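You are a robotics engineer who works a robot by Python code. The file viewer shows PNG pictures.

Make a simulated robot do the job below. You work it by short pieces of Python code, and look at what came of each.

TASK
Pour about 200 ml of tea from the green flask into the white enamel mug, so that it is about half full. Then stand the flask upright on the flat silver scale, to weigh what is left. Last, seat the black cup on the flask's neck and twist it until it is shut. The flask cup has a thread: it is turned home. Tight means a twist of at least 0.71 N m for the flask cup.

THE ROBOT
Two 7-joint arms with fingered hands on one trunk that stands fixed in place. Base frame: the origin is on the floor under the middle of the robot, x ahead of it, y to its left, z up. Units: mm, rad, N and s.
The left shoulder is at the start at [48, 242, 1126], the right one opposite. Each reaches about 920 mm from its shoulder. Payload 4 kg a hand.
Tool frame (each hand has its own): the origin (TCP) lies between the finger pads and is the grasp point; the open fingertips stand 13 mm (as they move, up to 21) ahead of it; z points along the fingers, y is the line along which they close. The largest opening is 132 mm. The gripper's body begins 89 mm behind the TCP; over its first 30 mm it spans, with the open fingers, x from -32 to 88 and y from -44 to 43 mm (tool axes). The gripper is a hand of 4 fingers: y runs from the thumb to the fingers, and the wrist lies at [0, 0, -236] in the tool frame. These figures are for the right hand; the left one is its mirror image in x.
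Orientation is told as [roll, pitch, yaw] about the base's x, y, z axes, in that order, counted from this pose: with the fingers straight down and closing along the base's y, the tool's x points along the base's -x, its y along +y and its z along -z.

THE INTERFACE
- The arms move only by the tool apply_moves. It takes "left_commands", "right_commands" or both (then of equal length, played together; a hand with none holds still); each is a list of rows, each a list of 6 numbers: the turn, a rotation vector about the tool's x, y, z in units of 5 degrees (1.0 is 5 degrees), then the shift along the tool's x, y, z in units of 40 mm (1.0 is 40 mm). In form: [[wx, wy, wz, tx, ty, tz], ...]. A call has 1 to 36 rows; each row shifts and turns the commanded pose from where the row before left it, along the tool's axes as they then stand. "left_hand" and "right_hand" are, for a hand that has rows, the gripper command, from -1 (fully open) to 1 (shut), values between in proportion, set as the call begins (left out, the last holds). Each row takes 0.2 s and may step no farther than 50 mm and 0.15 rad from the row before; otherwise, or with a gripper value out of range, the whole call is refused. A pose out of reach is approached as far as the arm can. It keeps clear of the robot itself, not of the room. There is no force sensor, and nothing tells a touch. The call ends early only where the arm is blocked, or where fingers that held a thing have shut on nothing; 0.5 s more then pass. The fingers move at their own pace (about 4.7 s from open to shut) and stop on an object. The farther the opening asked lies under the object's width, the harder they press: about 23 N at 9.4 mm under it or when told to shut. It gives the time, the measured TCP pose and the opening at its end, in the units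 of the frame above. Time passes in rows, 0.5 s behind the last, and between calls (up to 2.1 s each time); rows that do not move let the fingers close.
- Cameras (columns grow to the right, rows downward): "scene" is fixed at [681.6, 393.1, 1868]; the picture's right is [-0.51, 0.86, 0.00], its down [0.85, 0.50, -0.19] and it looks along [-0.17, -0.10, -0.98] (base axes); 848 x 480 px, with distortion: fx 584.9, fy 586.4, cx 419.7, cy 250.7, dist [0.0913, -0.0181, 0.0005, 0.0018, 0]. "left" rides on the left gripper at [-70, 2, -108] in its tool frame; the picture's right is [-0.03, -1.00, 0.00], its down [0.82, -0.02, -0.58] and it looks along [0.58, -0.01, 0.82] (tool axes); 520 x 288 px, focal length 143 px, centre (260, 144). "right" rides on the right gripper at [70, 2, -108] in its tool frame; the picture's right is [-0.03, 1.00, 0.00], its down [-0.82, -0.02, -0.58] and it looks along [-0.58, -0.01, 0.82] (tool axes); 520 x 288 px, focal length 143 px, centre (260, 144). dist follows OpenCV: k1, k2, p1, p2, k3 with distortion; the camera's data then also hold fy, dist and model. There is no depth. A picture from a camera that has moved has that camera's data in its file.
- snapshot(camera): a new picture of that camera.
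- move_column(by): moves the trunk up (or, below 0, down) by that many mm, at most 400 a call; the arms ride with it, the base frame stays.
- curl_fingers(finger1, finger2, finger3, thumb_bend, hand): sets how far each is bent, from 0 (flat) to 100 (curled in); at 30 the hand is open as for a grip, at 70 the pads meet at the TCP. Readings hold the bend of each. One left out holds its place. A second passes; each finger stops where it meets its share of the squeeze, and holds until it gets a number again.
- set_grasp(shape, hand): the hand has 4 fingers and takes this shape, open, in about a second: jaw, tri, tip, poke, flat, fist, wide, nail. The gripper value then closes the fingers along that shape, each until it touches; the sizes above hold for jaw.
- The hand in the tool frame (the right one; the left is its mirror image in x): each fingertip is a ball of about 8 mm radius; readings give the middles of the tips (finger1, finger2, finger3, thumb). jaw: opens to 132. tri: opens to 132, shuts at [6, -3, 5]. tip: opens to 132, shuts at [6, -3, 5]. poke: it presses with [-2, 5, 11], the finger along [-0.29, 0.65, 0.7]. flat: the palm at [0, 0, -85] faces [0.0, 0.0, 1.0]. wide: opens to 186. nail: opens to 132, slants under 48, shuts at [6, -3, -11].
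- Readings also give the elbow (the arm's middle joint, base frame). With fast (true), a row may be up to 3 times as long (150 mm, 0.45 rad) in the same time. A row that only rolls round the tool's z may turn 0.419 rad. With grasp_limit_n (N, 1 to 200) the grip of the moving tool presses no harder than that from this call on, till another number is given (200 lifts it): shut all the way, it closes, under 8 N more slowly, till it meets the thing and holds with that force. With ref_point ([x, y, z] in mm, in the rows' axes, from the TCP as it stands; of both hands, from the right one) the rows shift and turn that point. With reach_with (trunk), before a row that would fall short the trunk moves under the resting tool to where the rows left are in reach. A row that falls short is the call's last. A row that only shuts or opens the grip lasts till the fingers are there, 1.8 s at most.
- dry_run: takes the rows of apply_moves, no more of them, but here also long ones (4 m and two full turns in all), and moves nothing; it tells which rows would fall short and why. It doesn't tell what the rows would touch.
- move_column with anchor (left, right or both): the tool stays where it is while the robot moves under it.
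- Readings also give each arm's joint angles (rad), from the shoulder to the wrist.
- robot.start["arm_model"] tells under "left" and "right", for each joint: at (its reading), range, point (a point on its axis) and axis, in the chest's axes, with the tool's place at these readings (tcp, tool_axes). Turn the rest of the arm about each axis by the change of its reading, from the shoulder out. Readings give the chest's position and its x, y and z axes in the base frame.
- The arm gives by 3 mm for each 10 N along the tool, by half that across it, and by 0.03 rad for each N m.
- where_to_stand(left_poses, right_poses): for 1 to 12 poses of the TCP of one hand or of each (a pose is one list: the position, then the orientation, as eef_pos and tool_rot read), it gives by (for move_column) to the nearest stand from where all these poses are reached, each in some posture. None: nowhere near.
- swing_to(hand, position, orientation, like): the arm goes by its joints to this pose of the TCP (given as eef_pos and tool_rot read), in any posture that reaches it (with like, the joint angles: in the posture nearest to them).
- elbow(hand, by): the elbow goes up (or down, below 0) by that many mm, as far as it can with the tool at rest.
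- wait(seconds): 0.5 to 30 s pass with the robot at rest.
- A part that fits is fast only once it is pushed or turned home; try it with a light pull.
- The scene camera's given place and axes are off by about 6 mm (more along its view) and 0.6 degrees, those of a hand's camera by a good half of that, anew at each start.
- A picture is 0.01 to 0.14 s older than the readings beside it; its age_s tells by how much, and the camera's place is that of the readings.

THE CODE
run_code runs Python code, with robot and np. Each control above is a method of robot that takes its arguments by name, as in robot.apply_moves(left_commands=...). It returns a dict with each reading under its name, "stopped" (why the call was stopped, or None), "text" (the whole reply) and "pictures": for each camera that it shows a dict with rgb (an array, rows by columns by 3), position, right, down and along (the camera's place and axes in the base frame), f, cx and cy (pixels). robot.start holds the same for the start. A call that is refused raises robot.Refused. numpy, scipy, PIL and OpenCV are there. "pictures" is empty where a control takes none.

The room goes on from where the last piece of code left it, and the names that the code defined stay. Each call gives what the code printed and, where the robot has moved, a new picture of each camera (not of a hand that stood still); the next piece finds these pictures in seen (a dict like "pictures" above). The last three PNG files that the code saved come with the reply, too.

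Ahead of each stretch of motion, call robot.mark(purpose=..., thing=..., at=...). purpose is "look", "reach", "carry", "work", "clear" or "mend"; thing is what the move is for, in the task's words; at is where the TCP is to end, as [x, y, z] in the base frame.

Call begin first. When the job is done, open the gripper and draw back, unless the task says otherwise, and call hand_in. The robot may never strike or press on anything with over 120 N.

Request:
begin()

```text
The code runs in /workdir/runs/start0.
t: 0.0
left_eef_pos: [440.0, 451.3, 1223.9]
left_tool_rot: [0.001, -0.001, 0.0]
left_gripper_width: 131.9
left_shape: jaw
left_bend: [30.0, 30.0, 30.0, 30.0]
left_fingertips: [[-17.9, 74.3, 4.6], [17.8, 73.4, 4.5], [18.1, -73.8, 5.2], [-17.2, -73.9, 5.0]]
left_joint angles: [-0.096, 2.335, 0.44, 1.419, 2.302, -1.791, 1.759]
left_elbow: [126.8, 489.2, 1370.0]
right_eef_pos: [543.8, 20.5, 1229.5]
right_tool_rot: [-0.001, -0.001, 0.0]
right_gripper_width: 132.0
right_shape: jaw
right_bend: [30.0, 30.0, 30.0, 30.0]
right_fingertips: [[17.7, 74.2, 5.1], [-18.1, 74.8, 4.8], [-17.3, -73.5, 5.3], [17.7, -74.4, 5.5]]
right_joint angles: [2.25, -0.059, -1.485, 0.74, 1.95, -2.011, -0.661]
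right_elbow: [340.1, -189.3, 1318.1]
trunk travel left (down, up): [-354.0, 401.0]
chest position: [29.8, 0.2, 1126.5]
chest axes: [[0.9942, -0.0002, -0.1077], [0.0002, 1.0, -0.0001], [0.1077, 0.0, 0.9942]]
at 0 s; pictures: scene, right, left
```

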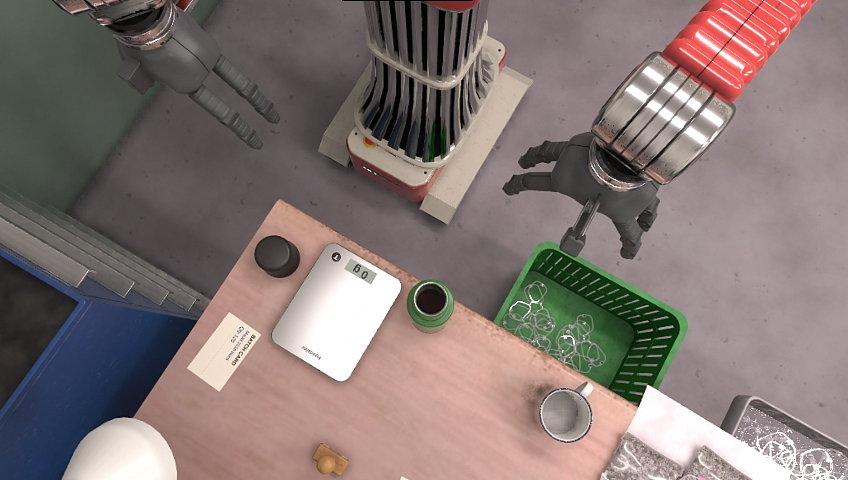

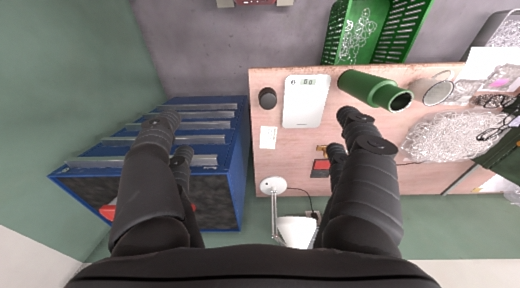

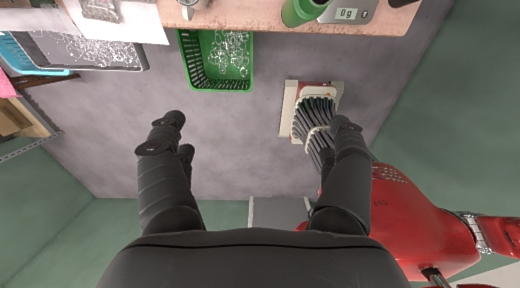

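```python
import numpy as np, cv2, json
from PIL import Image
s=robot.start
print(s.keys())
for k,v in s.items():
    if k not in('pictures','text'): print(k,v)
for c,p in s['pictures'].items():
    print(c,{k:v for k,v in p.items() if k!='rgb'})
P0=s['pictures']
def big(img,name,box=None,sc=3):
    if box: img=img[box[1]:box[3],box[0]:box[2]]
    Image.fromarray(cv2.resize(img,None,fx=sc,fy=sc,interpolation=cv2.INTER_CUBIC)).save(name)
big(P0['scene']['rgb'],'a.png',(220,190,640,480),4)
big(P0['right']['rgb'],'b.png',(230,40,520,220),6)
big(P0['left']['rgb'],'c.png',None,3)
```

```text
dict_keys(['stopped', 'text', 't', 'left_eef_pos', 'left_tool_rot', 'left_gripper_width', 'left_shape', 'left_bend', 'left_fingertips', 'left_joint angles', 'left_elbow', 'right_eef_pos', 'right_tool_rot', 'right_gripper_width', 'right_shape', 'right_bend', 'right_fingertips', 'right_joint angles', 'right_elbow', 'trunk travel left (down, up)', 'chest position', 'chest axes', 'pictures', 'arm_model'])
stopped None
t 0.0
left_eef_pos [440.0, 451.3, 1223.9]
left_tool_rot [0.001, -0.001, 0.0]
left_gripper_width 131.9
left_shape jaw
left_bend [30.0, 30.0, 30.0, 30.0]
left_fingertips [[-17.9, 74.3, 4.6], [17.8, 73.4, 4.5], [18.1, -73.8, 5.2], [-17.2, -73.9, 5.0]]
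left_joint angles [-0.096, 2.335, 0.44, 1.419, 2.302, -1.791, 1.759]
left_elbow [126.8, 489.2, 1370.0]
right_eef_pos [543.8, 20.5, 1229.5]
right_tool_rot [-0.001, -0.001, 0.0]
right_gripper_width 132.0
right_shape jaw
right_bend [30.0, 30.0, 30.0, 30.0]
right_fingertips [[17.7, 74.2, 5.1], [-18.1, 74.8, 4.8], [-17.3, -73.5, 5.3], [17.7, -74.4, 5.5]]
right_joint angles [2.25, -0.059, -1.485, 0.74, 1.95, -2.011, -0.661]
right_elbow [340.1, -189.3, 1318.1]
trunk travel left (down, up) [-354.0, 401.0]
chest position [29.8, 0.2, 1126.5]
chest axes [[0.9942, -0.0002, -0.1077], [0.0002, 1.0, -0.0001], [0.1077, 0.0, 0.9942]]
arm_model {'left': {'at': [-0.09669, 2.33543, 0.43912, 1.4193, 2.30296, -1.79071, 1.75859], 'range': [[-1.15192, 2.96706], [-0.40143, 2.56563], [-2.56563, 2.56563], [0.03491, 2.51327], [-2.86234, 2.86234], [-2.00713, 2.00713], [-3.00197, 3.00197]], 'point': [[18.9, 170.4, 1.4], [18.9, 242.3, 1.4], [25.9, 318.9, 74.5], [71.0, 488.4, 251.9], [165.7, 492.7, 305.3], [372.1, 452.3, 376.4], [378.0, 452.3, 321.8]], 'axis': [[0.0, -1.0, -0.0001], [0.9954, 0.0, -0.0956], [-0.0662, -0.7215, -0.6892], [0.3608, 0.6267, -0.6907], [-0.9296, 0.1821, -0.3203], [-0.1854, -0.9825, -0.0204], [-0.108, -0.0003, 0.9942]], 'slides': [False, False, False, False, False, False, False], 'tcp': [397.6, 452.4, 141.5], 'tool_axes': [[-0.9942, -0.0002, -0.108], [-0.0002, 1.0, 0.0003], [0.108, 0.0003, -0.9942]]}, 'right': {'at': [2.24955, -0.05934, -1.48493, 0.7395, 1.94918, -2.01097, -0.66096], 'range': [[-1.15192, 2.96706], [-0.40143, 2.56563], [-2.56563, 2.56563], [0.03491, 2.51327], [-2.86234, 2.86234], [-2.00713, 2.00713], [-3.00197, 3.00197]], 'point': [[18.9, -170.5, 1.4], [18.9, -242.5, 1.4], [101.2, -236.2, 68.0], [290.3, -190.8, 224.2], [361.6, -137.7, 287.0], [474.0, 20.8, 394.4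], [479.9, 20.8, 339.7]], 'axis': [[0.0, -1.0, -0.0001], [0.6285, 0.0001, -0.7778], [0.7764, 0.0592, 0.6274], [-0.6222, -0.0857, 0.7781], [0.5063, 0.714, 0.4836], [0.7846, -0.6141, 0.0851], [0.1079, 0.0, -0.9942]], 'slides': [False, False, False, False, False, False, False], 'tcp': [499.5, 20.8, 159.4], 'tool_axes': [[-0.9942, 0.0003, -0.1079], [0.0003, 1.0, 0.0001], [0.1079, 0.0, -0.9942]]}}
scene {'position': array([ 681.6,  393.1, 1868. ]), 'right': array([-0.5058,  0.8627,  0.    ]), 'down': array([ 0.8463,  0.4962, -0.1938]), 'along': array([-0.1672, -0.098 , -0.981 ]), 'f': 584.9, 'cx': 419.7, 'cy': 250.7, 'fy': 586.4, 'dist': array([ 0.0913, -0.0181,  0.0005,  0.0018,  0.    ]), 'model': 'radial', 'age_s': 0.037}
right {'position': array([ 473.9,   21. , 1338.2]), 'right': array([ 2.660e-02,  9.997e-01, -9.000e-04]), 'down': array([ 0.8171, -0.0212,  0.5762]), 'along': array([ 0.5759, -0.016 , -0.8173]), 'f': 142.6, 'cx': 260.0, 'cy': 144.0, 'age_s': 0.023}
left {'position': array([ 510.8,  454.5, 1330.9]), 'right': array([ 0.0261, -0.9997, -0.002 ]), 'down': array([-0.8163, -0.0224,  0.5772]), 'along': array([-0.577 , -0.0134, -0.8166]), 'f': 142.6, 'cx': 260.0, 'cy': 144.0, 'age_s': 0.023}
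at 0 s; pictures: a.png, b.png, c.png
```

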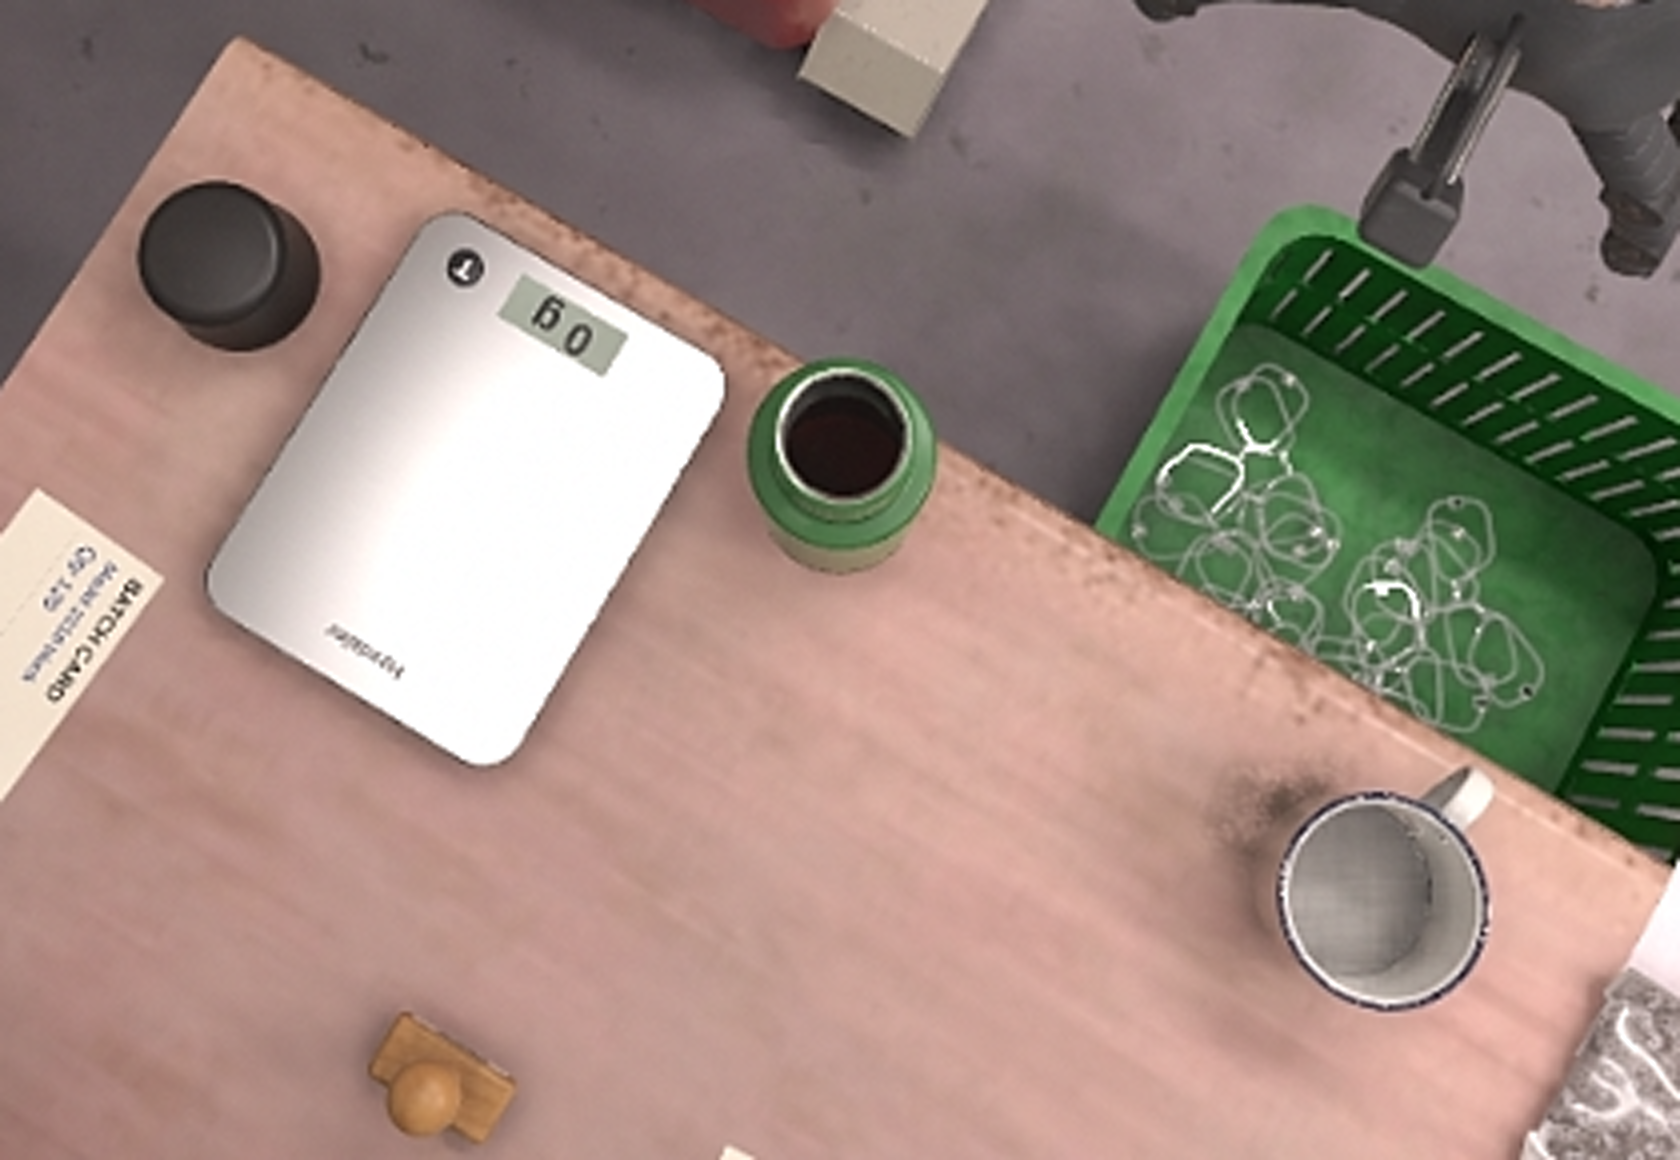

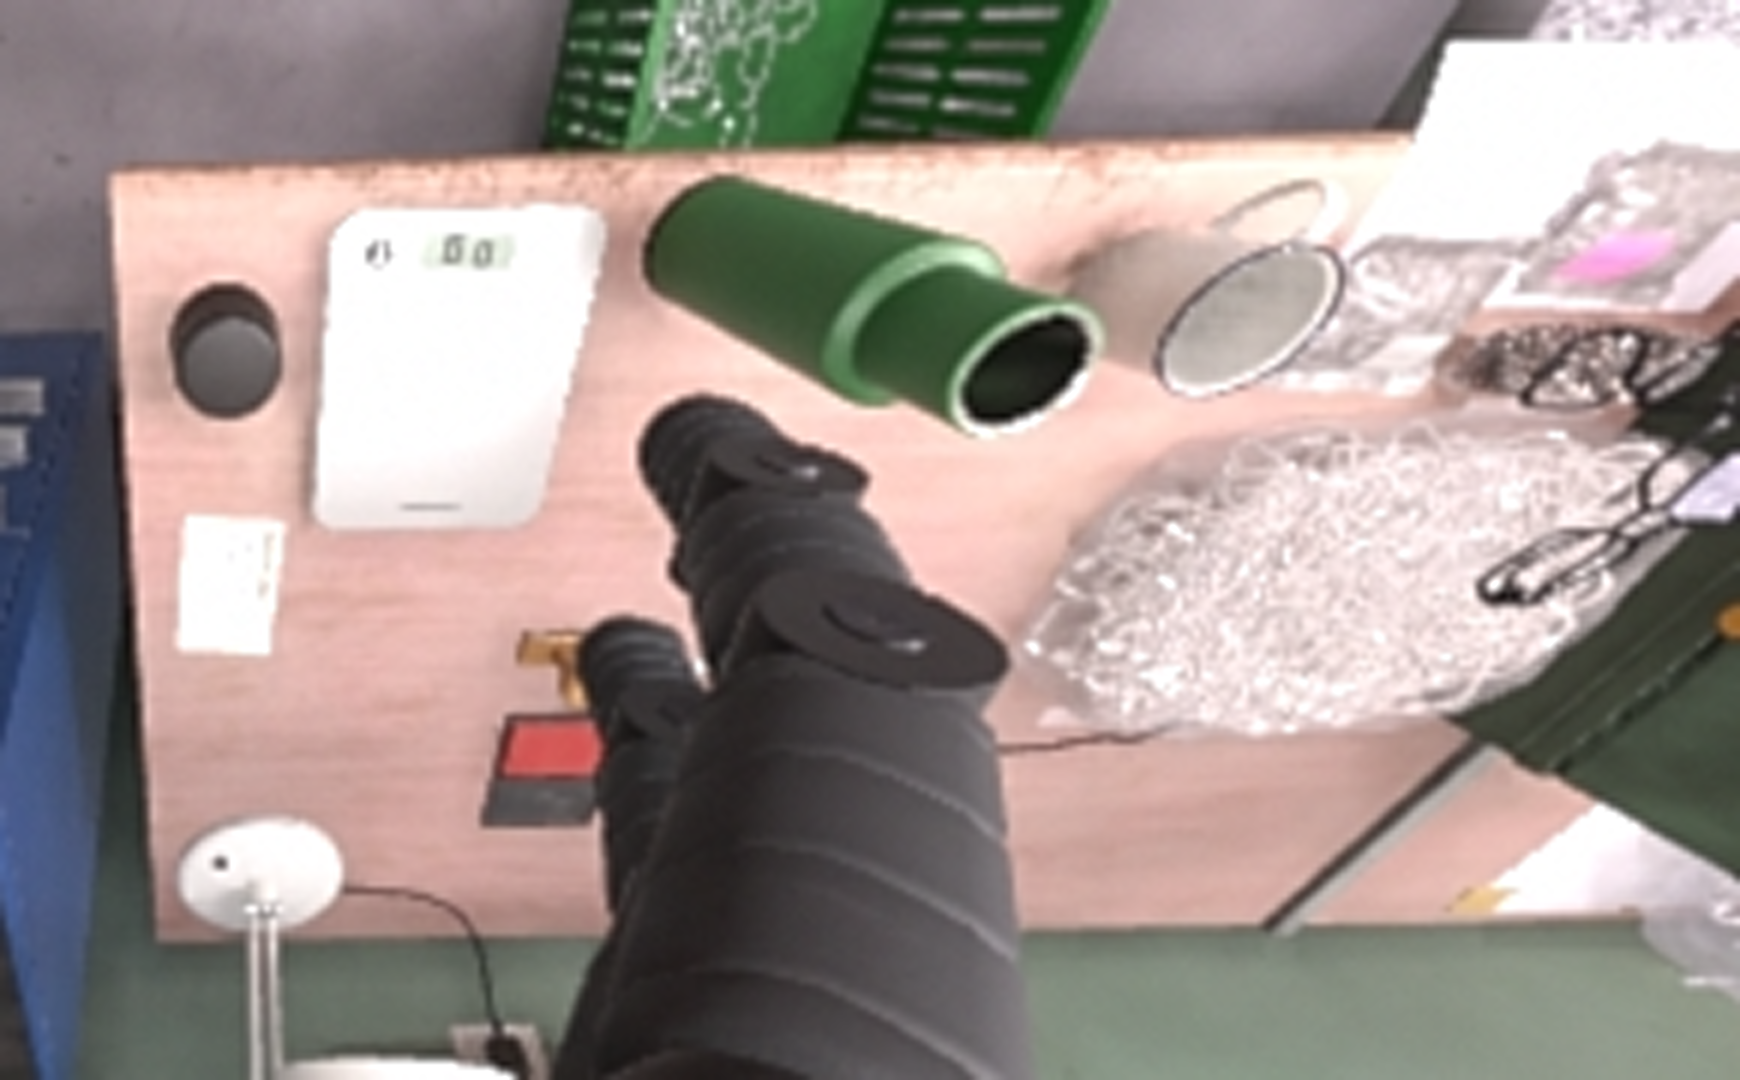

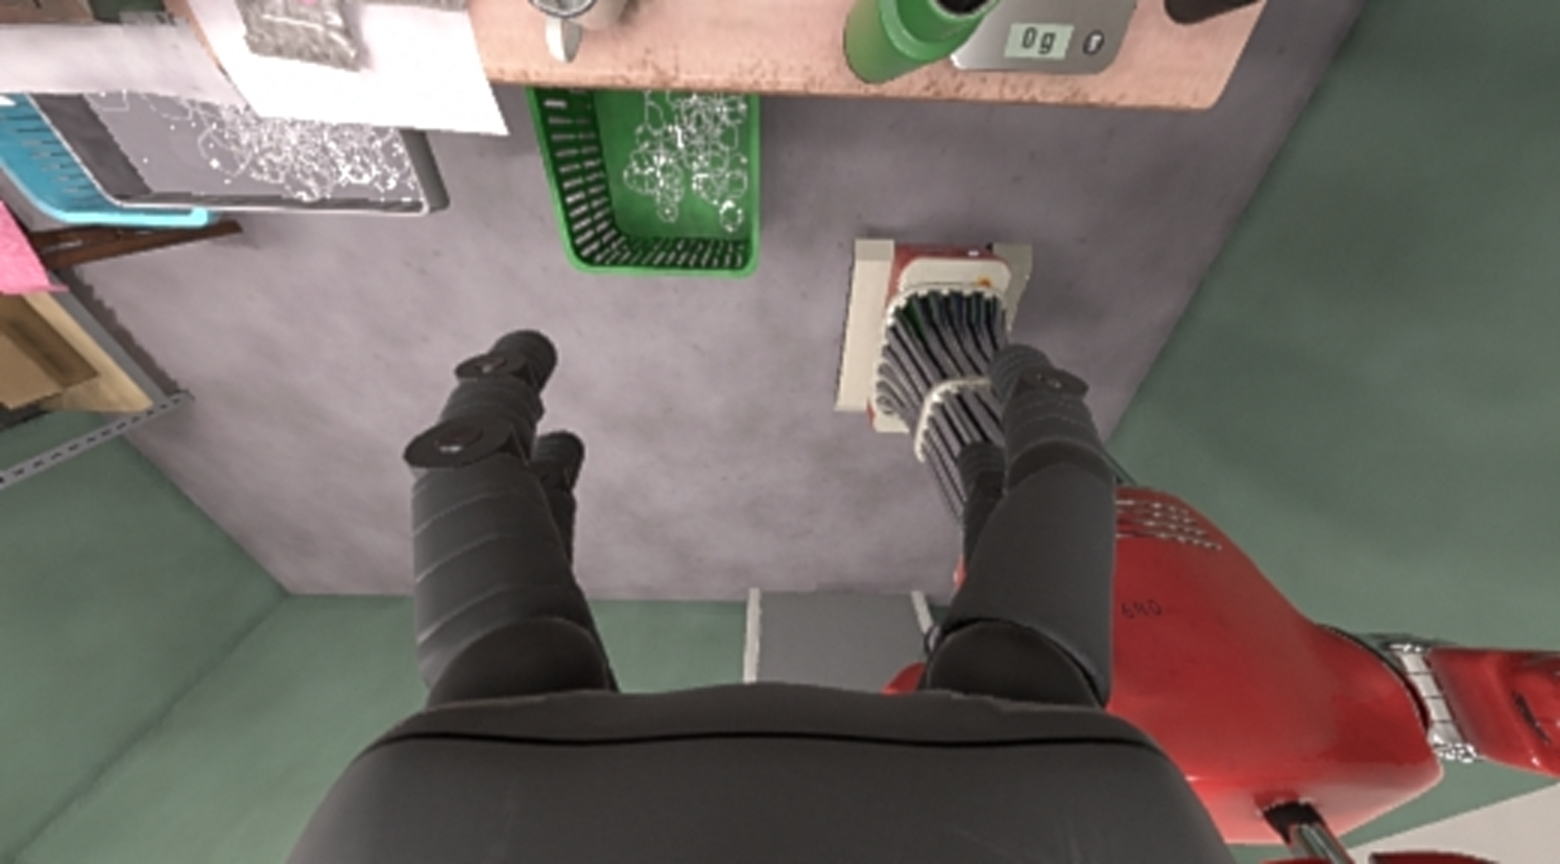

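```python
from scipy.spatial.transform import Rotation as Rot
from scipy.optimize import least_squares
def ray(c,u,v):
    fy=c.get('fy',c['f'])
    if 'dist' in c:
        K=np.array([[c['f'],0,c['cx']],[0,fy,c['cy']],[0,0,1]])
        x,y=cv2.undistortPoints(np.array([[[u,v]]],float),K,np.array(c['dist'],float)).ravel()
    else: x,y=(u-c['cx'])/c['f'],(v-c['cy'])/fy
    d=x*np.array(c['right'])+y*np.array(c['down'])+np.array(c['along'])
    return np.array(c['position'],float),d/np.linalg.norm(d)
def proj(c,P):
    P=np.atleast_2d(P)-np.array(c['position'])
    z=P@np.array(c['along']);x=P@np.array(c['right'])/z;y=P@np.array(c['down'])/z
    if 'dist' in c:
        k1,k2,p1,p2,k3=c['dist'];r2=x*x+y*y;g=1+k1*r2+k2*r2*r2+k3*r2**3
        x,y=x*g+2*p1*x*y+p2*(r2+2*x*x),y*g+p1*(r2+2*y*y)+2*p2*x*y
    return np.stack([c['cx']+c['f']*x,c['cy']+c.get('fy',c['f'])*y],1)
def tri(obs):
    A=np.zeros((3,3));b=np.zeros(3)
    for c,u,v in obs:
        o,d=ray(c,u,v);M=np.eye(3)-np.outer(d,d);A+=M;b+=M@o
    P=np.linalg.solve(A,b)
    return P,[np.round(proj(c,P)[0]-[u,v],1) for c,u,v in obs]
def onz(c,u,v,z):
    o,d=ray(c,u,v);return o+d*(z-o[2])/d[2]
np.set_printoptions(precision=2,suppress=True,linewidth=160)
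S,Rr,L=P0['scene'],P0['right'],P0['left']
sa=lambda x,y:(S,220+x/4,190+y/4); rb=lambda x,y:(Rr,230+x/6,40+y/6); lc=lambda x,y:(L,x/3,y/3)
print('corner',tri([sa(238,36),rb(110,172),lc(1213,108)]))
print('T',tri([sa(465,267),rb(378,253),lc(1093,42)]))
print('flask mouth',tri([sa(843,433),rb(1027,370)]))
print('mug mouth',tri([sa(1384,900),rb(1250,320)]))
print('cup top',tri([sa(210,251),rb(228,358)]))
print('card',tri([sa(38,489),rb(187,516)]),tri([sa(164,579),rb(285,522)]))
print('disp',tri([sa(563,325),rb(468,250),lc(1040,41)]))
big(S['rgb'],'a.png',(390,265,470,345),12)
big(S['rgb'],'b.png',(525,370,605,450),12)
big(Rr['rgb'],'c.png',(330,55,470,125),12)
```

```text
corner (array([544.1 , -20.16, 738.56]), [array([-3.7,  0.1]), array([ 1.3, -1.8]), array([ 0. , -0.6])])
T (array([590.39, 146.41, 760.53]), [array([-3.3,  1.8]), array([ 1.2, -2. ]), array([ 0.3, -0.3])])
flask mouth (array([ 591.83,  355.22, 1003.04]), [array([-2.4,  1.8]), array([ 1.9, -1.7])])
mug mouth (array([628.39, 644.48, 826.82]), [array([-2.5,  2.1]), array([ 1.8, -1.5])])
cup top (array([644.32,  49.64, 801.07]), [array([-2.8,  0.6]), array([ 0.9, -1.1])])
card (array([779.85,  23.98, 751.53]), [array([-4.6,  0.3]), array([ 1.4, -1.2])]) (array([785.85,  99.05, 752.89]), [array([-4.6,  0.7]), array([ 1.4, -1.2])])
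disp (array([589.89, 201.73, 763.69]), [array([-3.2,  1.2]), array([ 1.3, -1.8]), array([ 0. , -0.5])])
at 0 s; pictures: a.png, b.png, c.png
```

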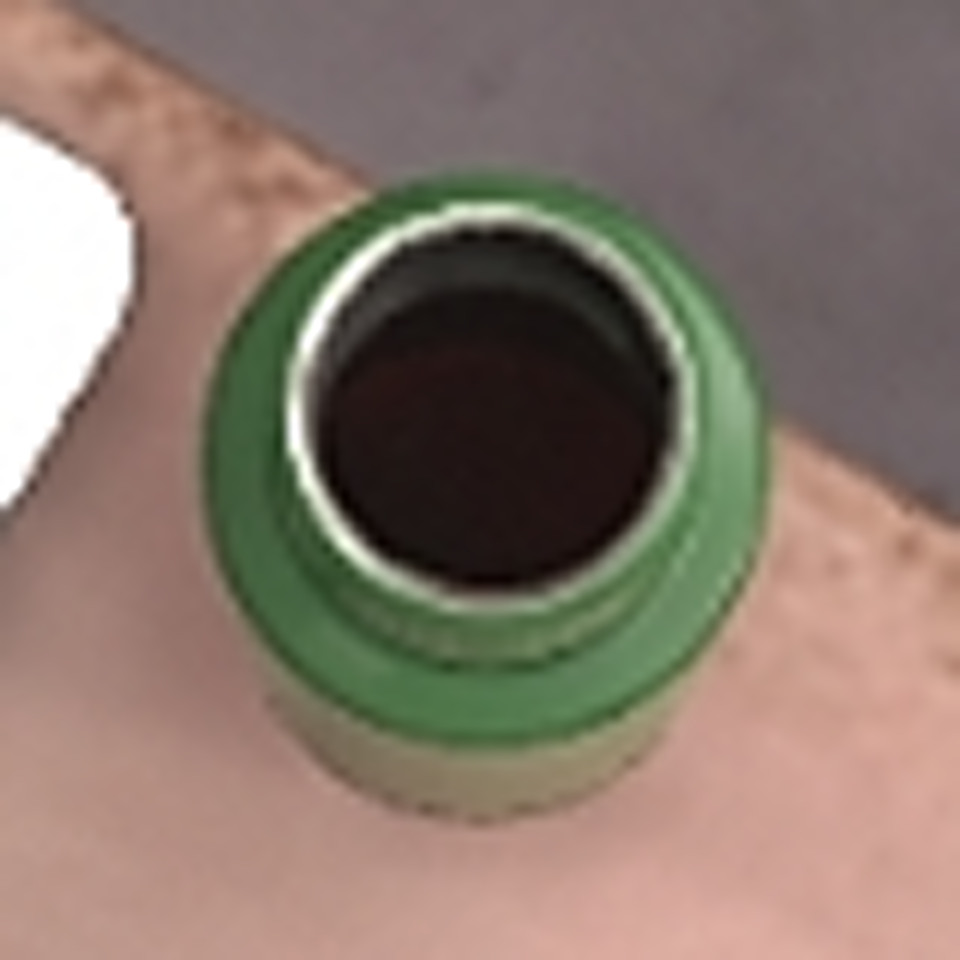

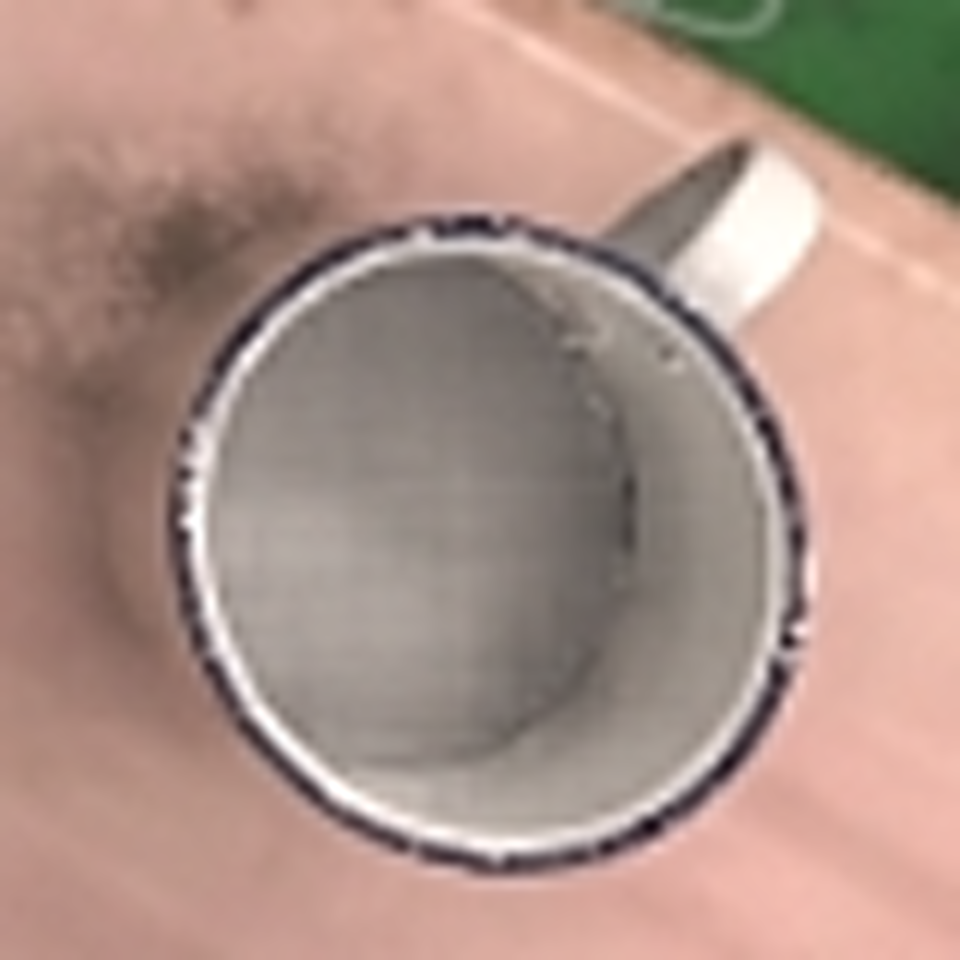

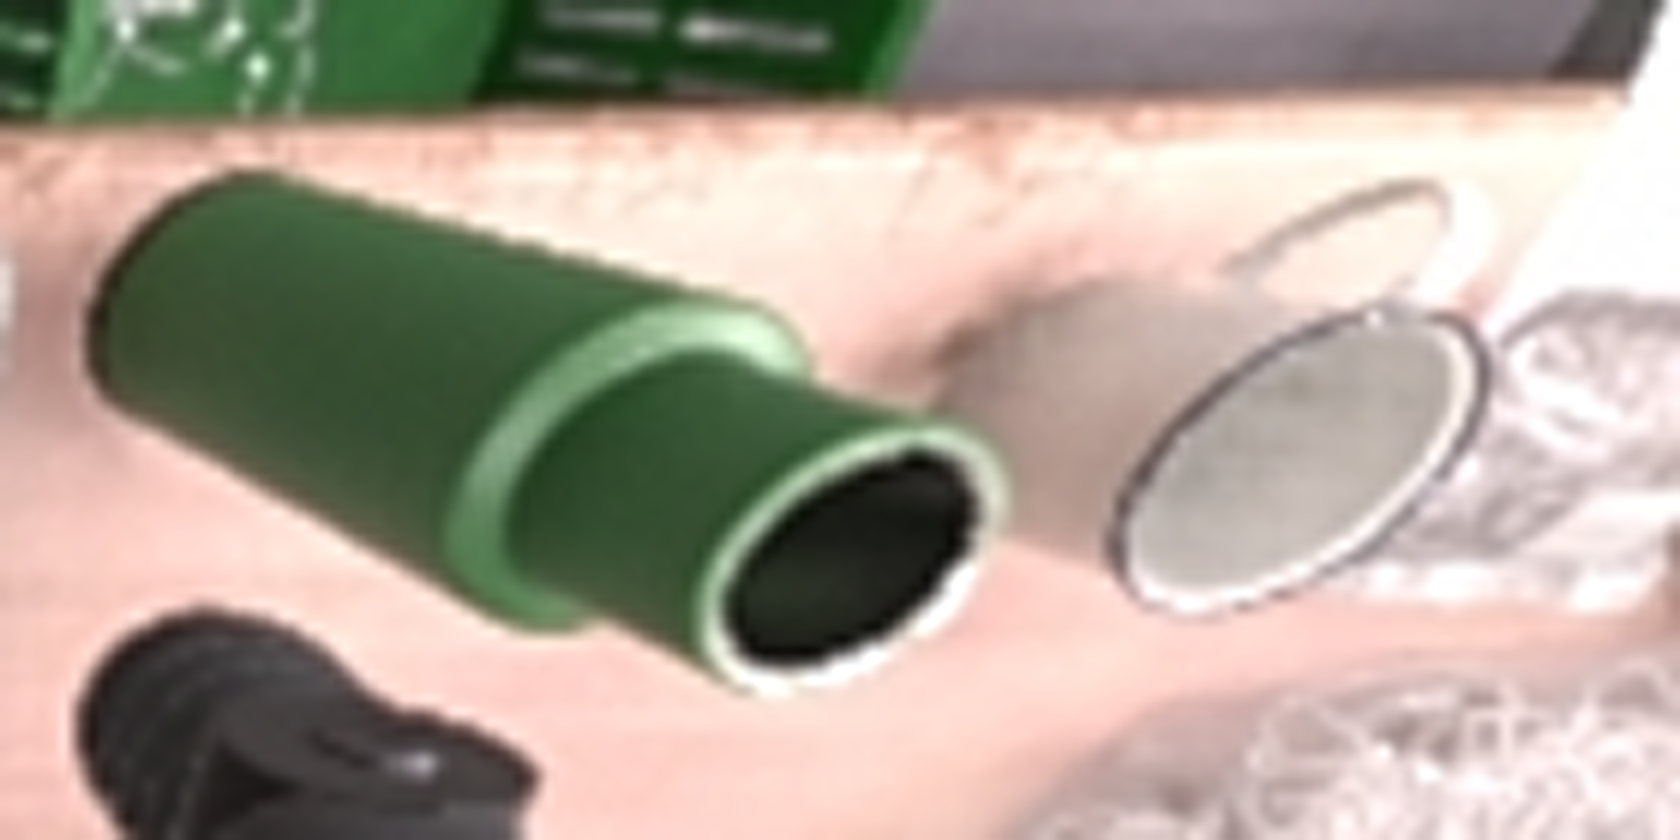

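```python
R0=np.diag([-1.,1,-1])
def rpy2R(r): return Rot.from_euler('xyz',r).as_matrix()@R0
def R2rpy(R): return Rot.from_matrix(R@R0.T).as_euler('xyz')
Rz=lambda a:Rot.from_euler('z',a,degrees=True).as_matrix()
Ry=lambda a:Rot.from_euler('y',a,degrees=True).as_matrix()
Rx=lambda a:Rot.from_euler('x',a,degrees=True).as_matrix()
def side(yaw,tilt=0,pitch=0): return Rz(yaw)@Rx(-tilt)@Ry(-90+pitch)@R0
def pose(p,R): return [float(x) for x in list(p)+list(R2rpy(R))]
for q in [(455,212),(725,385),(485,766),(207,585),(468,490)]:
    print(q,onz(*sa(*q),762))
import warnings; warnings.filterwarnings('ignore')
for x,y in [(640,180),(660,200),(680,200)]:
    r=robot.where_to_stand(right_poses=[pose([x,y,1010],R0),pose([x,y,1075],R0),pose([644,50,785],R0)])
    print(x,y,r['text'])
r=robot.where_to_stand(left_poses=[pose([592,355,855],side(0)),pose([500,355,855],side(0)),pose([628,480,850],side(0,80)),pose([670,200,875],side(-20))])
print(r['text'])
r=robot.where_to_stand(left_poses=[pose([592,355,855],side(0)),pose([500,355,855],side(0)),pose([628,480,850],side(0,80)),pose([670,200,875],side(-20))],right_poses=[pose([670,200,1010],R0),pose([670,200,1075],R0),pose([644,50,785],R0),pose([644,50,885],R0)])
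print(r)
```

```text
(455, 212) [563.97 131.83 762.  ]
(725, 385) [570.23 287.11 762.  ]
(485, 766) [776.62 281.72 762.  ]
(207, 585) [772.08 126.76 762.  ]
(468, 490) [674.02 208.02 762.  ]
640 180 by: None
660 200 by: None
680 200 by: None
by: 0.0
{'stopped': None, 'text': 'by: None', 'by': None, 'pictures': {}}
at 0 s; pictures: scene
```

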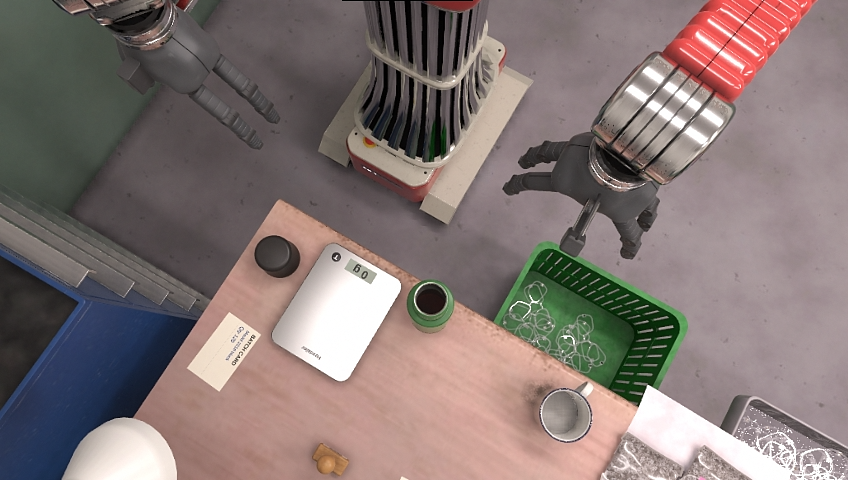

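```python
def wts(hand,ps):
    return robot.where_to_stand(**{hand+'_poses':ps})['by']
for p in [[644,50,785],[644,50,850],[640,170,1010],[620,160,1010],[640,180,1010],[660,200,1010],[600,150,1010],[600,100,1010],[550,100,1010],[640,170,1075]]:
    print(p,'R',wts('right',[pose(p,R0)]),'L',wts('left',[pose(p,R0)]))
for yaw in (0,20,40,60,80):
    print(yaw,'R side scale',wts('right',[pose([670,200,870],Rz(yaw)@Rx(180)@Ry(-90)@R0)]),'R side flask',wts('right',[pose([592,355,855],Rz(yaw)@Rx(180)@Ry(-90)@R0)]),
      'R pour',wts('right',[pose(np.array([628,644,850])+Rz(yaw)@[0,-165,0],Rz(yaw)@Rx(100)@Ry(-90)@R0)]))
```

```text
[644, 50, 785] R -300.0 L -100.0
[644, 50, 850] R -200.0 L 0.0
[640, 170, 1010] R None L 0.0
[620, 160, 1010] R None L 0.0
[640, 180, 1010] R None L 0.0
[660, 200, 1010] R None L 0.0
[600, 150, 1010] R None L 0.0
[600, 100, 1010] R None L 100.0
[550, 100, 1010] R 0.0 L -100.0
[640, 170, 1075] R None L 100.0
0 R side scale -200.0 R side flask None R pour None
20 R side scale -100.0 R side flask None R pour None
40 R side scale -100.0 R side flask -200.0 R pour None
60 R side scale -200.0 R side flask -200.0 R pour None
80 R side scale -300.0 R side flask -300.0 R pour None
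at 0 s; pictures: scene
```

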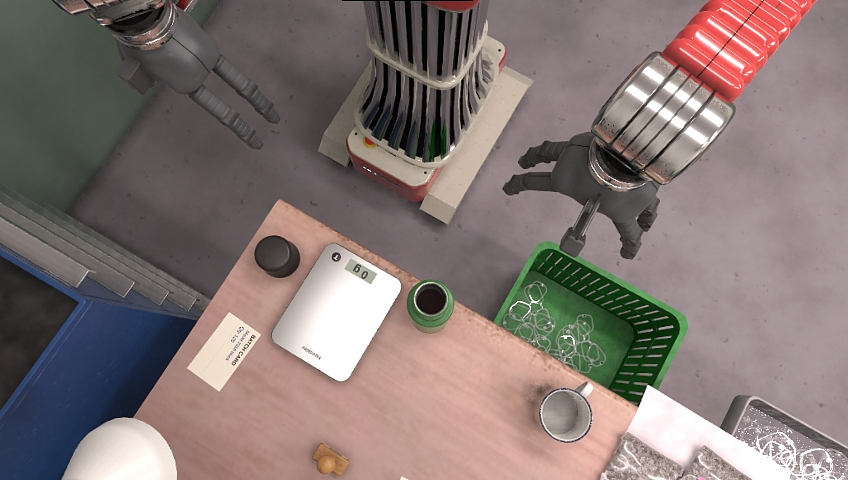

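```python
def rside(yaw,pitch=0): return Rz(yaw)@Ry(pitch)@Rx(180)@Ry(-90)@R0
LP=[pose([592,355,855],side(0)),pose([500,355,855],side(0)),pose([628,480,850],side(0,80)),pose([675,205,875],side(-20)),pose([675,205,1010],R0),pose([675,205,1085],R0),pose([644,50,785],R0)]
print(robot.where_to_stand(left_poses=LP,right_poses=[pose([675,205,870],rside(40))])['by'])
AM=s['arm_model']
def fk(hand,q,ch):
    m=AM[hand];T=np.eye(4);pts=[]
    for i in range(7):
        a=np.array(m['axis'][i]);a/=np.linalg.norm(a);p=np.array(m['point'][i])
        pts.append(T[:3,:3]@p+T[:3,3])
        R=cv2.Rodrigues(a*(q[i]-m['at'][i]))[0];M=np.eye(4);M[:3,:3]=R;M[:3,3]=p-R@p;T=T@M
    C=np.array(ch[1]).T;c=np.array(ch[0])
    return C@(T[:3,:3]@np.array(m['tcp'])+T[:3,3])+c, C@T[:3,:3]@np.array(m['tool_axes']).T, np.array(pts)@C.T+c
def ik(hand,p,R,q0,ch,w=1.0):
    lo,hi=np.array(AM[hand]['range']).T
    q0=np.clip(q0,lo+1e-3,hi-1e-3)
    def f(q):
        a,B,_=fk(hand,q,ch);return np.r_[a-p,300*Rot.from_matrix(B@R.T).as_rotvec(),w*(q-q0)]
    r=least_squares(f,q0,bounds=(lo,hi));return r.x,np.linalg.norm(r.fun[:6])
ch0=(s['chest position'],s['chest axes'])
for h in('left','right'):
    p,R,pts=fk(h,s[h+'_joint angles'],ch0);print(p,pts,np.linalg.norm(np.diff(pts,axis=0),axis=1))
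def rows_between(pa,Ra,pb,Rb):
    return list(np.degrees(Rot.from_matrix(Ra.T@Rb).as_rotvec())/5)+list(Ra.T@(np.array(pb)-pa)/40)
def path_rows(p,R,path):
    rows=[]
    for pb,Rb in path:
        rows.append([float(x) for x in rows_between(np.array(p,float),R,pb,Rb)]);p,R=pb,Rb
    return rows
def slerp(Ra,Rb,t): return Ra@Rot.from_rotvec(Rot.from_matrix(Ra.T@Rb).as_rotvec()*t).as_matrix()
pL=np.array(s['left_eef_pos']);RL=rpy2R(s['left_tool_rot'])
for yaw in (-30,-15,0,15):
    pre=np.array([592,355,855])-side(yaw)[:,2]*90
    r=robot.dry_run(left_commands=path_rows(pL,RL,[(pre,side(yaw)),([592,355,855],side(yaw)),([628,480,900],side(0,50)),([628,480,850],side(0,85)),([675,205,900],side(-20))]))
    print(yaw,r['text'])
```

```text
None
[ 440.41  452.66 1224.78] [[  48.78  170.6  1125.84]
 [  48.79  242.5  1125.83]
 [  63.58  319.13 1197.72]
 [ 127.42  488.68 1369.21]
 [ 227.26  492.96 1412.25]
 [ 440.02  452.48 1461.06]
 [ 440.09  452.5  1406.14]] [ 71.9  106.11 249.46 108.8  222.01  54.92]
[ 543.38   20.89 1231.39] [[  48.71 -170.3  1125.87]
 [  48.69 -242.3  1125.88]
 [ 137.67 -236.06 1183.27]
 [ 342.45 -190.78 1318.29]
 [ 420.08 -137.68 1373.08]
 [ 543.37   20.83 1467.77]
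 [ 543.34   20.84 1412.75]] [ 72.   106.06 249.44 108.84 222.01  55.02]
-30 every row is in reach
left fingertips at the last pose, as now bent (base frame): [[704.0, 274.0, 918.0], [704.0, 274.0, 882.0], [654.0, 135.0, 883.0], [654.0, 135.0, 919.0]]
-15 every row is in reach
left fingertips at the last pose, as now bent (base frame): [[704.0, 274.0, 918.0], [704.0, 274.0, 882.0], [653.0, 135.0, 883.0], [654.0, 135.0, 919.0]]
0 every row is in reach
left fingertips at the last pose, as now bent (base frame): [[704.0, 274.0, 918.0], [704.0, 274.0, 882.0], [653.0, 135.0, 882.0], [653.0, 135.0, 918.0]]
15 left hand would fall short: row 1, 2, 3, 4, 5 (row 1: joint 4 at its end (1 is at the shoulder); short by 167.0 mm and 0.681 rad; another posture of the arm reaches the last pose; with reach_with the robot looks for a place from which the rows are in reach)
left fingertips at the last pose, as now bent (base frame): [[704.0, 274.0, 918.0], [704.0, 274.0, 882.0], [654.0, 135.0, 883.0], [654.0, 135.0, 919.0]]
at 0 s; pictures: scene
```

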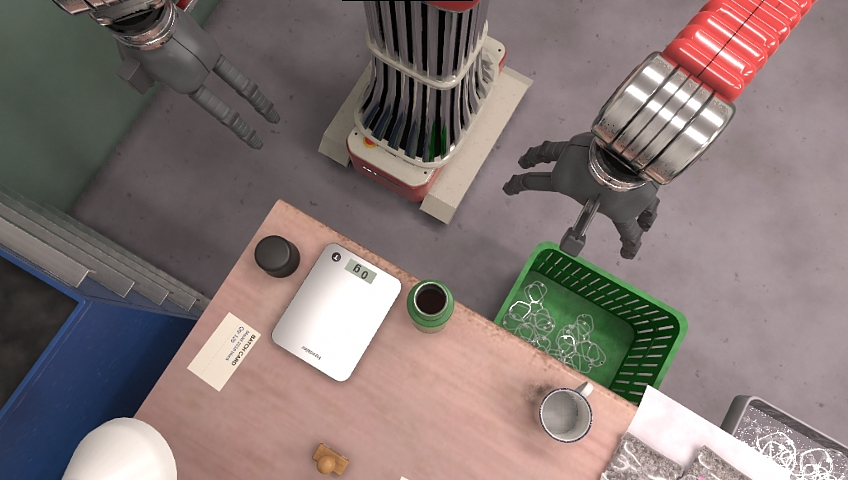

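```python
for x,y in [(640,190),(650,200),(660,200),(675,205)]:
    out=[]
    for z in (1010,1085):
        out.append(wts('left',[pose([x,y,z],R0)]))
        out.append(wts('left',[pose([x,y,z],R0),pose([644,50,785],R0)]))
        out.append(robot.where_to_stand(left_poses=[pose([x,y,z],R0)],right_poses=[pose([x,y,880],rside(36))])['by'])
    print(x,y,out,wts('right',[pose([x,y,880],rside(36))]))
for z in (785,795,805,820): print(z,wts('left',[pose([644,50,z],R0)]))
for x in (650,670,690,710,730): print(x,wts('left',[pose([x,200,1010],R0)]),wts('left',[pose([x,242,890],R0)]))
```

```text
640 190 [0.0, -100.0, 0.0, 100.0, -100.0, 0.0] -100.0
650 200 [0.0, -100.0, -100.0, 100.0, 0.0, 0.0] -100.0
660 200 [0.0, -100.0, -100.0, 100.0, 0.0, 0.0] -100.0
675 205 [0.0, -100.0, -100.0, None, None, None] -100.0
785 -100.0
795 -100.0
805 -100.0
820 0.0
650 0.0 -100.0
670 0.0 -100.0
690 None -200.0
710 None -200.0
730 None None
at 0 s; pictures: scene
```

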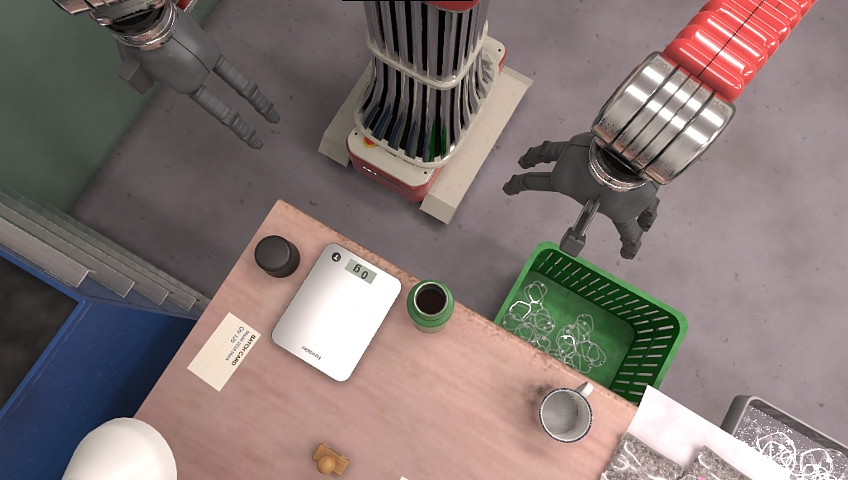

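```python
for h in('left','right'):
    q=np.array(s[h+'_joint angles'])
    for q4 in(0.035,0.2,0.3,0.4,0.5,0.7,1.0,2.0,2.5):
        q[3]=q4;_,_,pts=fk(h,q,ch0);print(h,q4,round(np.linalg.norm(pts[5]-pts[1]),1),end='; ')
    print()
for p in ([650,200,1010],[650,200,1085],[675,205,1085],[690,205,1010],[644,50,785],[644,50,760],[650,242,890]):
    r=robot.dry_run(left_commands=path_rows(pL,RL,[([520,350,950],R0),(p,R0)]));print(p,r['text'].split('\n')[0])
pR=np.array(s['right_eef_pos']);RR=rpy2R(s['right_tool_rot'])
for p in ([650,200,880],[650,200,900],[660,200,880],[675,205,880]):
  for nm,Rf in (('camup',rside(36)),('camdown',side(36))):
    r=robot.dry_run(right_commands=path_rows(pR,RR,[(np.array(p)-Rf[:,2]*150,Rf),(p,Rf)]));print(p,nm,r['text'].split('\n')[0])
```

```text
left 0.035 681.0; left 0.2 682.8; left 0.3 681.6; left 0.4 678.7; left 0.5 674.2; left 0.7 660.0; left 1.0 626.5; left 2.0 419.9; left 2.5 274.1; 
right 0.035 681.0; right 0.2 682.8; right 0.3 681.6; right 0.4 678.7; right 0.5 674.2; right 0.7 660.0; right 1.0 626.5; right 2.0 420.0; right 2.5 274.3; 
[650, 200, 1010] left hand would fall short: row 2 (row 2: joint 1, 2 at its end (1 is at the shoulder); short by 43.0 mm and 0.0 rad; another posture of the arm reaches the last pose; with reach_with the robot looks for a place from which the rows are in reach)
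[650, 200, 1085] left hand would fall short: row 2 (row 2: joint 1, 2 at its end (1 is at the shoulder); short by 59.0 mm and 0.0 rad; another posture of the arm reaches the last pose; with reach_with the robot looks for a place from which the rows are in reach)
[675, 205, 1085] left hand would fall short: row 2 (row 2: joint 1, 2 at its end (1 is at the shoulder); short by 76.0 mm and 0.0 rad; another posture of the arm reaches the last pose; with reach_with the robot looks for a place from which the rows are in reach)
[690, 205, 1010] left hand would fall short: row 2 (row 2: joint 1, 2 at its end (1 is at the shoulder); short by 73.0 mm and 0.0 rad; another posture of the arm reaches the last pose; with reach_with the robot looks for a place from which the rows are in reach)
[644, 50, 785] left hand would fall short: row 2 (row 2: joint 1, 2 at its end (1 is at the shoulder); short by 184.0 mm and 0.0 rad; another posture of the arm reaches the last pose; with reach_with the robot looks for a place from which the rows are in reach)
[644, 50, 760] left hand would fall short: row 2 (row 2: joint 1, 2 at its end (1 is at the shoulder); short by 195.0 mm and 0.0 rad; another posture of the arm reaches the last pose; with reach_with the robot looks for a place from which the rows are in reach)
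[650, 242, 890] left hand would fall short: row 2 (row 2: joint 1, 2 at its end (1 is at the shoulder); short by 26.0 mm and 0.0 rad; another posture of the arm reaches the last pose; with reach_with the robot looks for a place from which the rows are in reach)
[650, 200, 880] camup every row is in reach
[650, 200, 880] camdown every row is in reach
[650, 200, 900] camup every row is in reach
[650, 200, 900] camdown every row is in reach
[660, 200, 880] camup every row is in reach
[660, 200, 880] camdown every row is in reach
[675, 205, 880] camup every row is in reach
[675, 205, 880] camdown every row is in reach
at 0 s; pictures: scene
```

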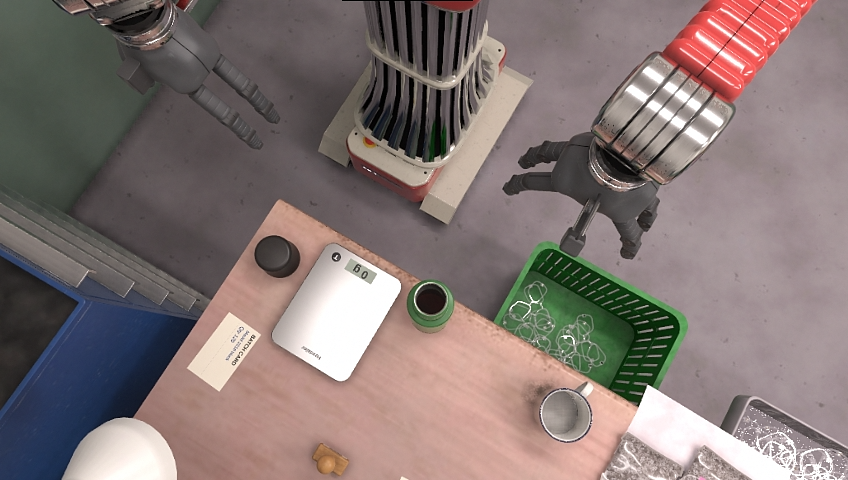

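```python
rng=np.random.default_rng(0)
def ik_sw(hand,p,R,sw,q0,ch):
    # sw: elbow swivel in deg, 0 = straight down, + = outward
    lo,hi=np.array(AM[hand]['range']).T
    q0=np.clip(q0,lo+1e-3,hi-1e-3)
    def f(q):
        a,B,pts=fk(hand,q,ch);return np.r_[a-p,300*Rot.from_matrix(B@R.T).as_rotvec(),2*((swivel(hand,pts)-sw+180)%360-180)]
    r=least_squares(f,q0,bounds=(lo,hi),max_nfev=60);return r.x,np.linalg.norm(r.fun)
def swivel(hand,pts):
    n=pts[5]-pts[1];n/=np.linalg.norm(n);d=np.array([0,0,-1.]);d-=n*(d@n);d/=np.linalg.norm(d)
    o=np.cross(n,d)*(1 if hand=='left' else -1);e=pts[3]-pts[1]
    return np.degrees(np.arctan2(e@o,e@d))
def sols(hand,p,R,sw,n=8):
    lo,hi=np.array(AM[hand]['range']).T;out=[]
    for i in range(n):
        q0=rng.uniform(lo,hi);q0[:4]=[0.5,0.6,-0.3,1.3]
        q,e=ik_sw(hand,np.array(p,float),R,sw,q0,ch0)
        if e<1 and not any(np.abs(q-o).max()<0.05 for o in out): out.append(q)
    return out
for nm,p,R in [('pre',[490,365,860],side(-5)),('grasp',[592,355,855],side(-5)),('pour50',[628,500,850],side(0,50)),('pour85',[628,480,860],side(0,85)),('scale',[660,205,875],side(-25)),('cup',[644,50,785],R0),('top',[660,205,1085],R0),('twist',[660,205,1010],R0)]:
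    for sw in(30,60,90):
        for q in sols('left',p,R,sw): print(nm,sw,q,fk('left',q,ch0)[2][3])
```

```text
pre 30 [-0.32  0.25  0.33  2.2   1.03 -0.33  0.93] [-64.88 338.63 803.53]
pre 30 [-0.32  0.25  0.33  2.2  -2.12  0.33 -2.21] [-64.89 338.63 803.54]
pre 60 [-0.42  0.69  0.1   2.2   2.33  0.23 -0.12] [-62.08 468.79 875.75]
pre 60 [-0.42  0.68  0.1   2.2  -0.8  -0.23  3.  ] [-62.29 468.2  875.31]
pre 90 [-0.39  1.13 -0.2   2.2   1.96  0.65  0.5 ] [  1.84 560.16 974.41]
pre 90 [-0.39  1.13 -0.2   2.2  -1.18 -0.65 -2.65] [  1.89 560.16 974.41]
grasp 30 [-0.03  0.39  0.11  1.96  0.55 -0.26  1.44] [ 33.67 379.91 798.83]
grasp 30 [-0.03  0.39  0.11  1.96 -2.59  0.26 -1.7 ] [ 33.66 379.9  798.83]
grasp 60 [-0.    0.81 -0.23  1.96  2.34  0.34 -0.03] [ 51.07 492.81 874.07]
grasp 90 [ 0.39  1.17 -0.88  1.96  2.13  0.71  0.52] [113.22 558.25 976.87]
grasp 90 [ 0.39  1.17 -0.88  1.96 -1.02 -0.71 -2.62] [113.26 558.24 976.87]
pour50 30 [ 0.11  0.46  0.31  1.64 -1.79  0.32 -1.58] [ 79.45 407.31 812.88]
pour50 30 [ 0.11  0.46  0.31  1.64  1.35 -0.32  1.56] [ 79.46 407.33 812.89]
pour50 60 [ 0.05  0.82 -0.03  1.64  1.92  0.08  1.34] [ 65.53 500.67 882.7 ]
pour50 60 [ 0.05  0.82 -0.03  1.64 -1.22 -0.08 -1.8 ] [ 65.53 500.66 882.7 ]
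pour50 90 [ 0.25  1.17 -0.58  1.64  1.83  0.46  1.78] [ 96.33 561.79 978.08]
pour50 90 [ 0.25  1.17 -0.58  1.64 -1.31 -0.46 -1.36] [ 96.35 561.79 978.07]
pour85 30 [ 0.1   0.45  0.28  1.7   1.15 -0.3   2.38] [ 76.45 404.6  811.19]
pour85 30 [ 0.1   0.45  0.28  1.7  -1.99  0.3  -0.76] [ 76.44 404.58 811.18]
pour85 60 [ 0.05  0.83 -0.05  1.7  -0.81 -0.14 -1.6 ] [ 65.47 501.64 883.74]
pour85 60 [ 0.05  0.83 -0.05  1.7   2.33  0.14  1.55] [ 65.47 501.64 883.73]
pour85 90 [ 0.28  1.19 -0.62  1.7  -1.18 -0.5  -0.88] [ 99.47 563.47 982.84]
pour85 90 [ 0.28  1.19 -0.62  1.7   1.96  0.5   2.26] [ 99.45 563.48 982.85]
scale 30 [ 0.28  0.42 -0.2   1.79  0.97 -0.32  1.08] [133.52 380.04 809.69]
scale 30 [ 0.28  0.42 -0.2   1.79 -2.17  0.32 -2.06] [133.5  380.03 809.68]
scale 60 [ 0.47  0.77 -0.66  1.79 -0.58 -0.19  2.98] [166.59 476.18 885.91]
scale 60 [ 0.47  0.77 -0.66  1.79  2.56  0.19 -0.17] [166.58 476.17 885.9 ]
scale 90 [ 1.    0.98 -1.42  1.79 -1.07 -0.52 -2.47] [225.7  518.73 990.02]
scale 90 [ 1.    0.98 -1.42  1.79  2.07  0.52  0.67] [225.68 518.74 990.03]
cup 30 [ 1.13 -0.05 -0.64  0.94  0.54 -1.83  2.13] [362.43 207.44 963.22]
cup 30 [ 1.13 -0.05 -0.64  0.94 -2.61  1.83 -1.01] [362.4  207.47 963.16]
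cup 60 [ 1.3   0.1  -1.12  0.94  1.03 -1.66  2.31] [ 383.92  249.09 1008.84]
cup 60 [ 1.3   0.1  -1.12  0.94 -2.11  1.66 -0.84] [ 383.9   249.16 1008.8 ]
cup 90 [ 1.53  0.14 -1.62  0.94  1.49 -1.42  2.38] [ 399.04  261.99 1071.15]
cup 90 [ 1.53  0.14 -1.62  0.94 -1.65  1.42 -0.76] [ 399.03  262.06 1071.15]
top 90 [ 1.98  0.36 -1.55  0.87  1.71 -1.85  2.1 ] [ 375.2   337.75 1227.95]
top 90 [ 1.98  0.36 -1.55  0.87 -1.43  1.85 -1.04] [ 375.17  337.83 1227.96]
twist 60 [ 1.61  0.36 -1.    1.02  1.2  -2.    2.13] [ 389.66  341.65 1121.03]
twist 60 [ 1.61  0.36 -1.    1.02 -1.94  2.   -1.01] [ 389.64  341.7  1121.  ]
twist 90 [ 1.87  0.43 -1.56  1.02 -1.47  1.74 -0.97] [ 377.44  361.04 1188.93]
twist 90 [ 1.87  0.43 -1.56  1.02  1.67 -1.74  2.17] [ 377.46  360.97 1188.93]
at 0 s; pictures: none, as the robot has not moved
```

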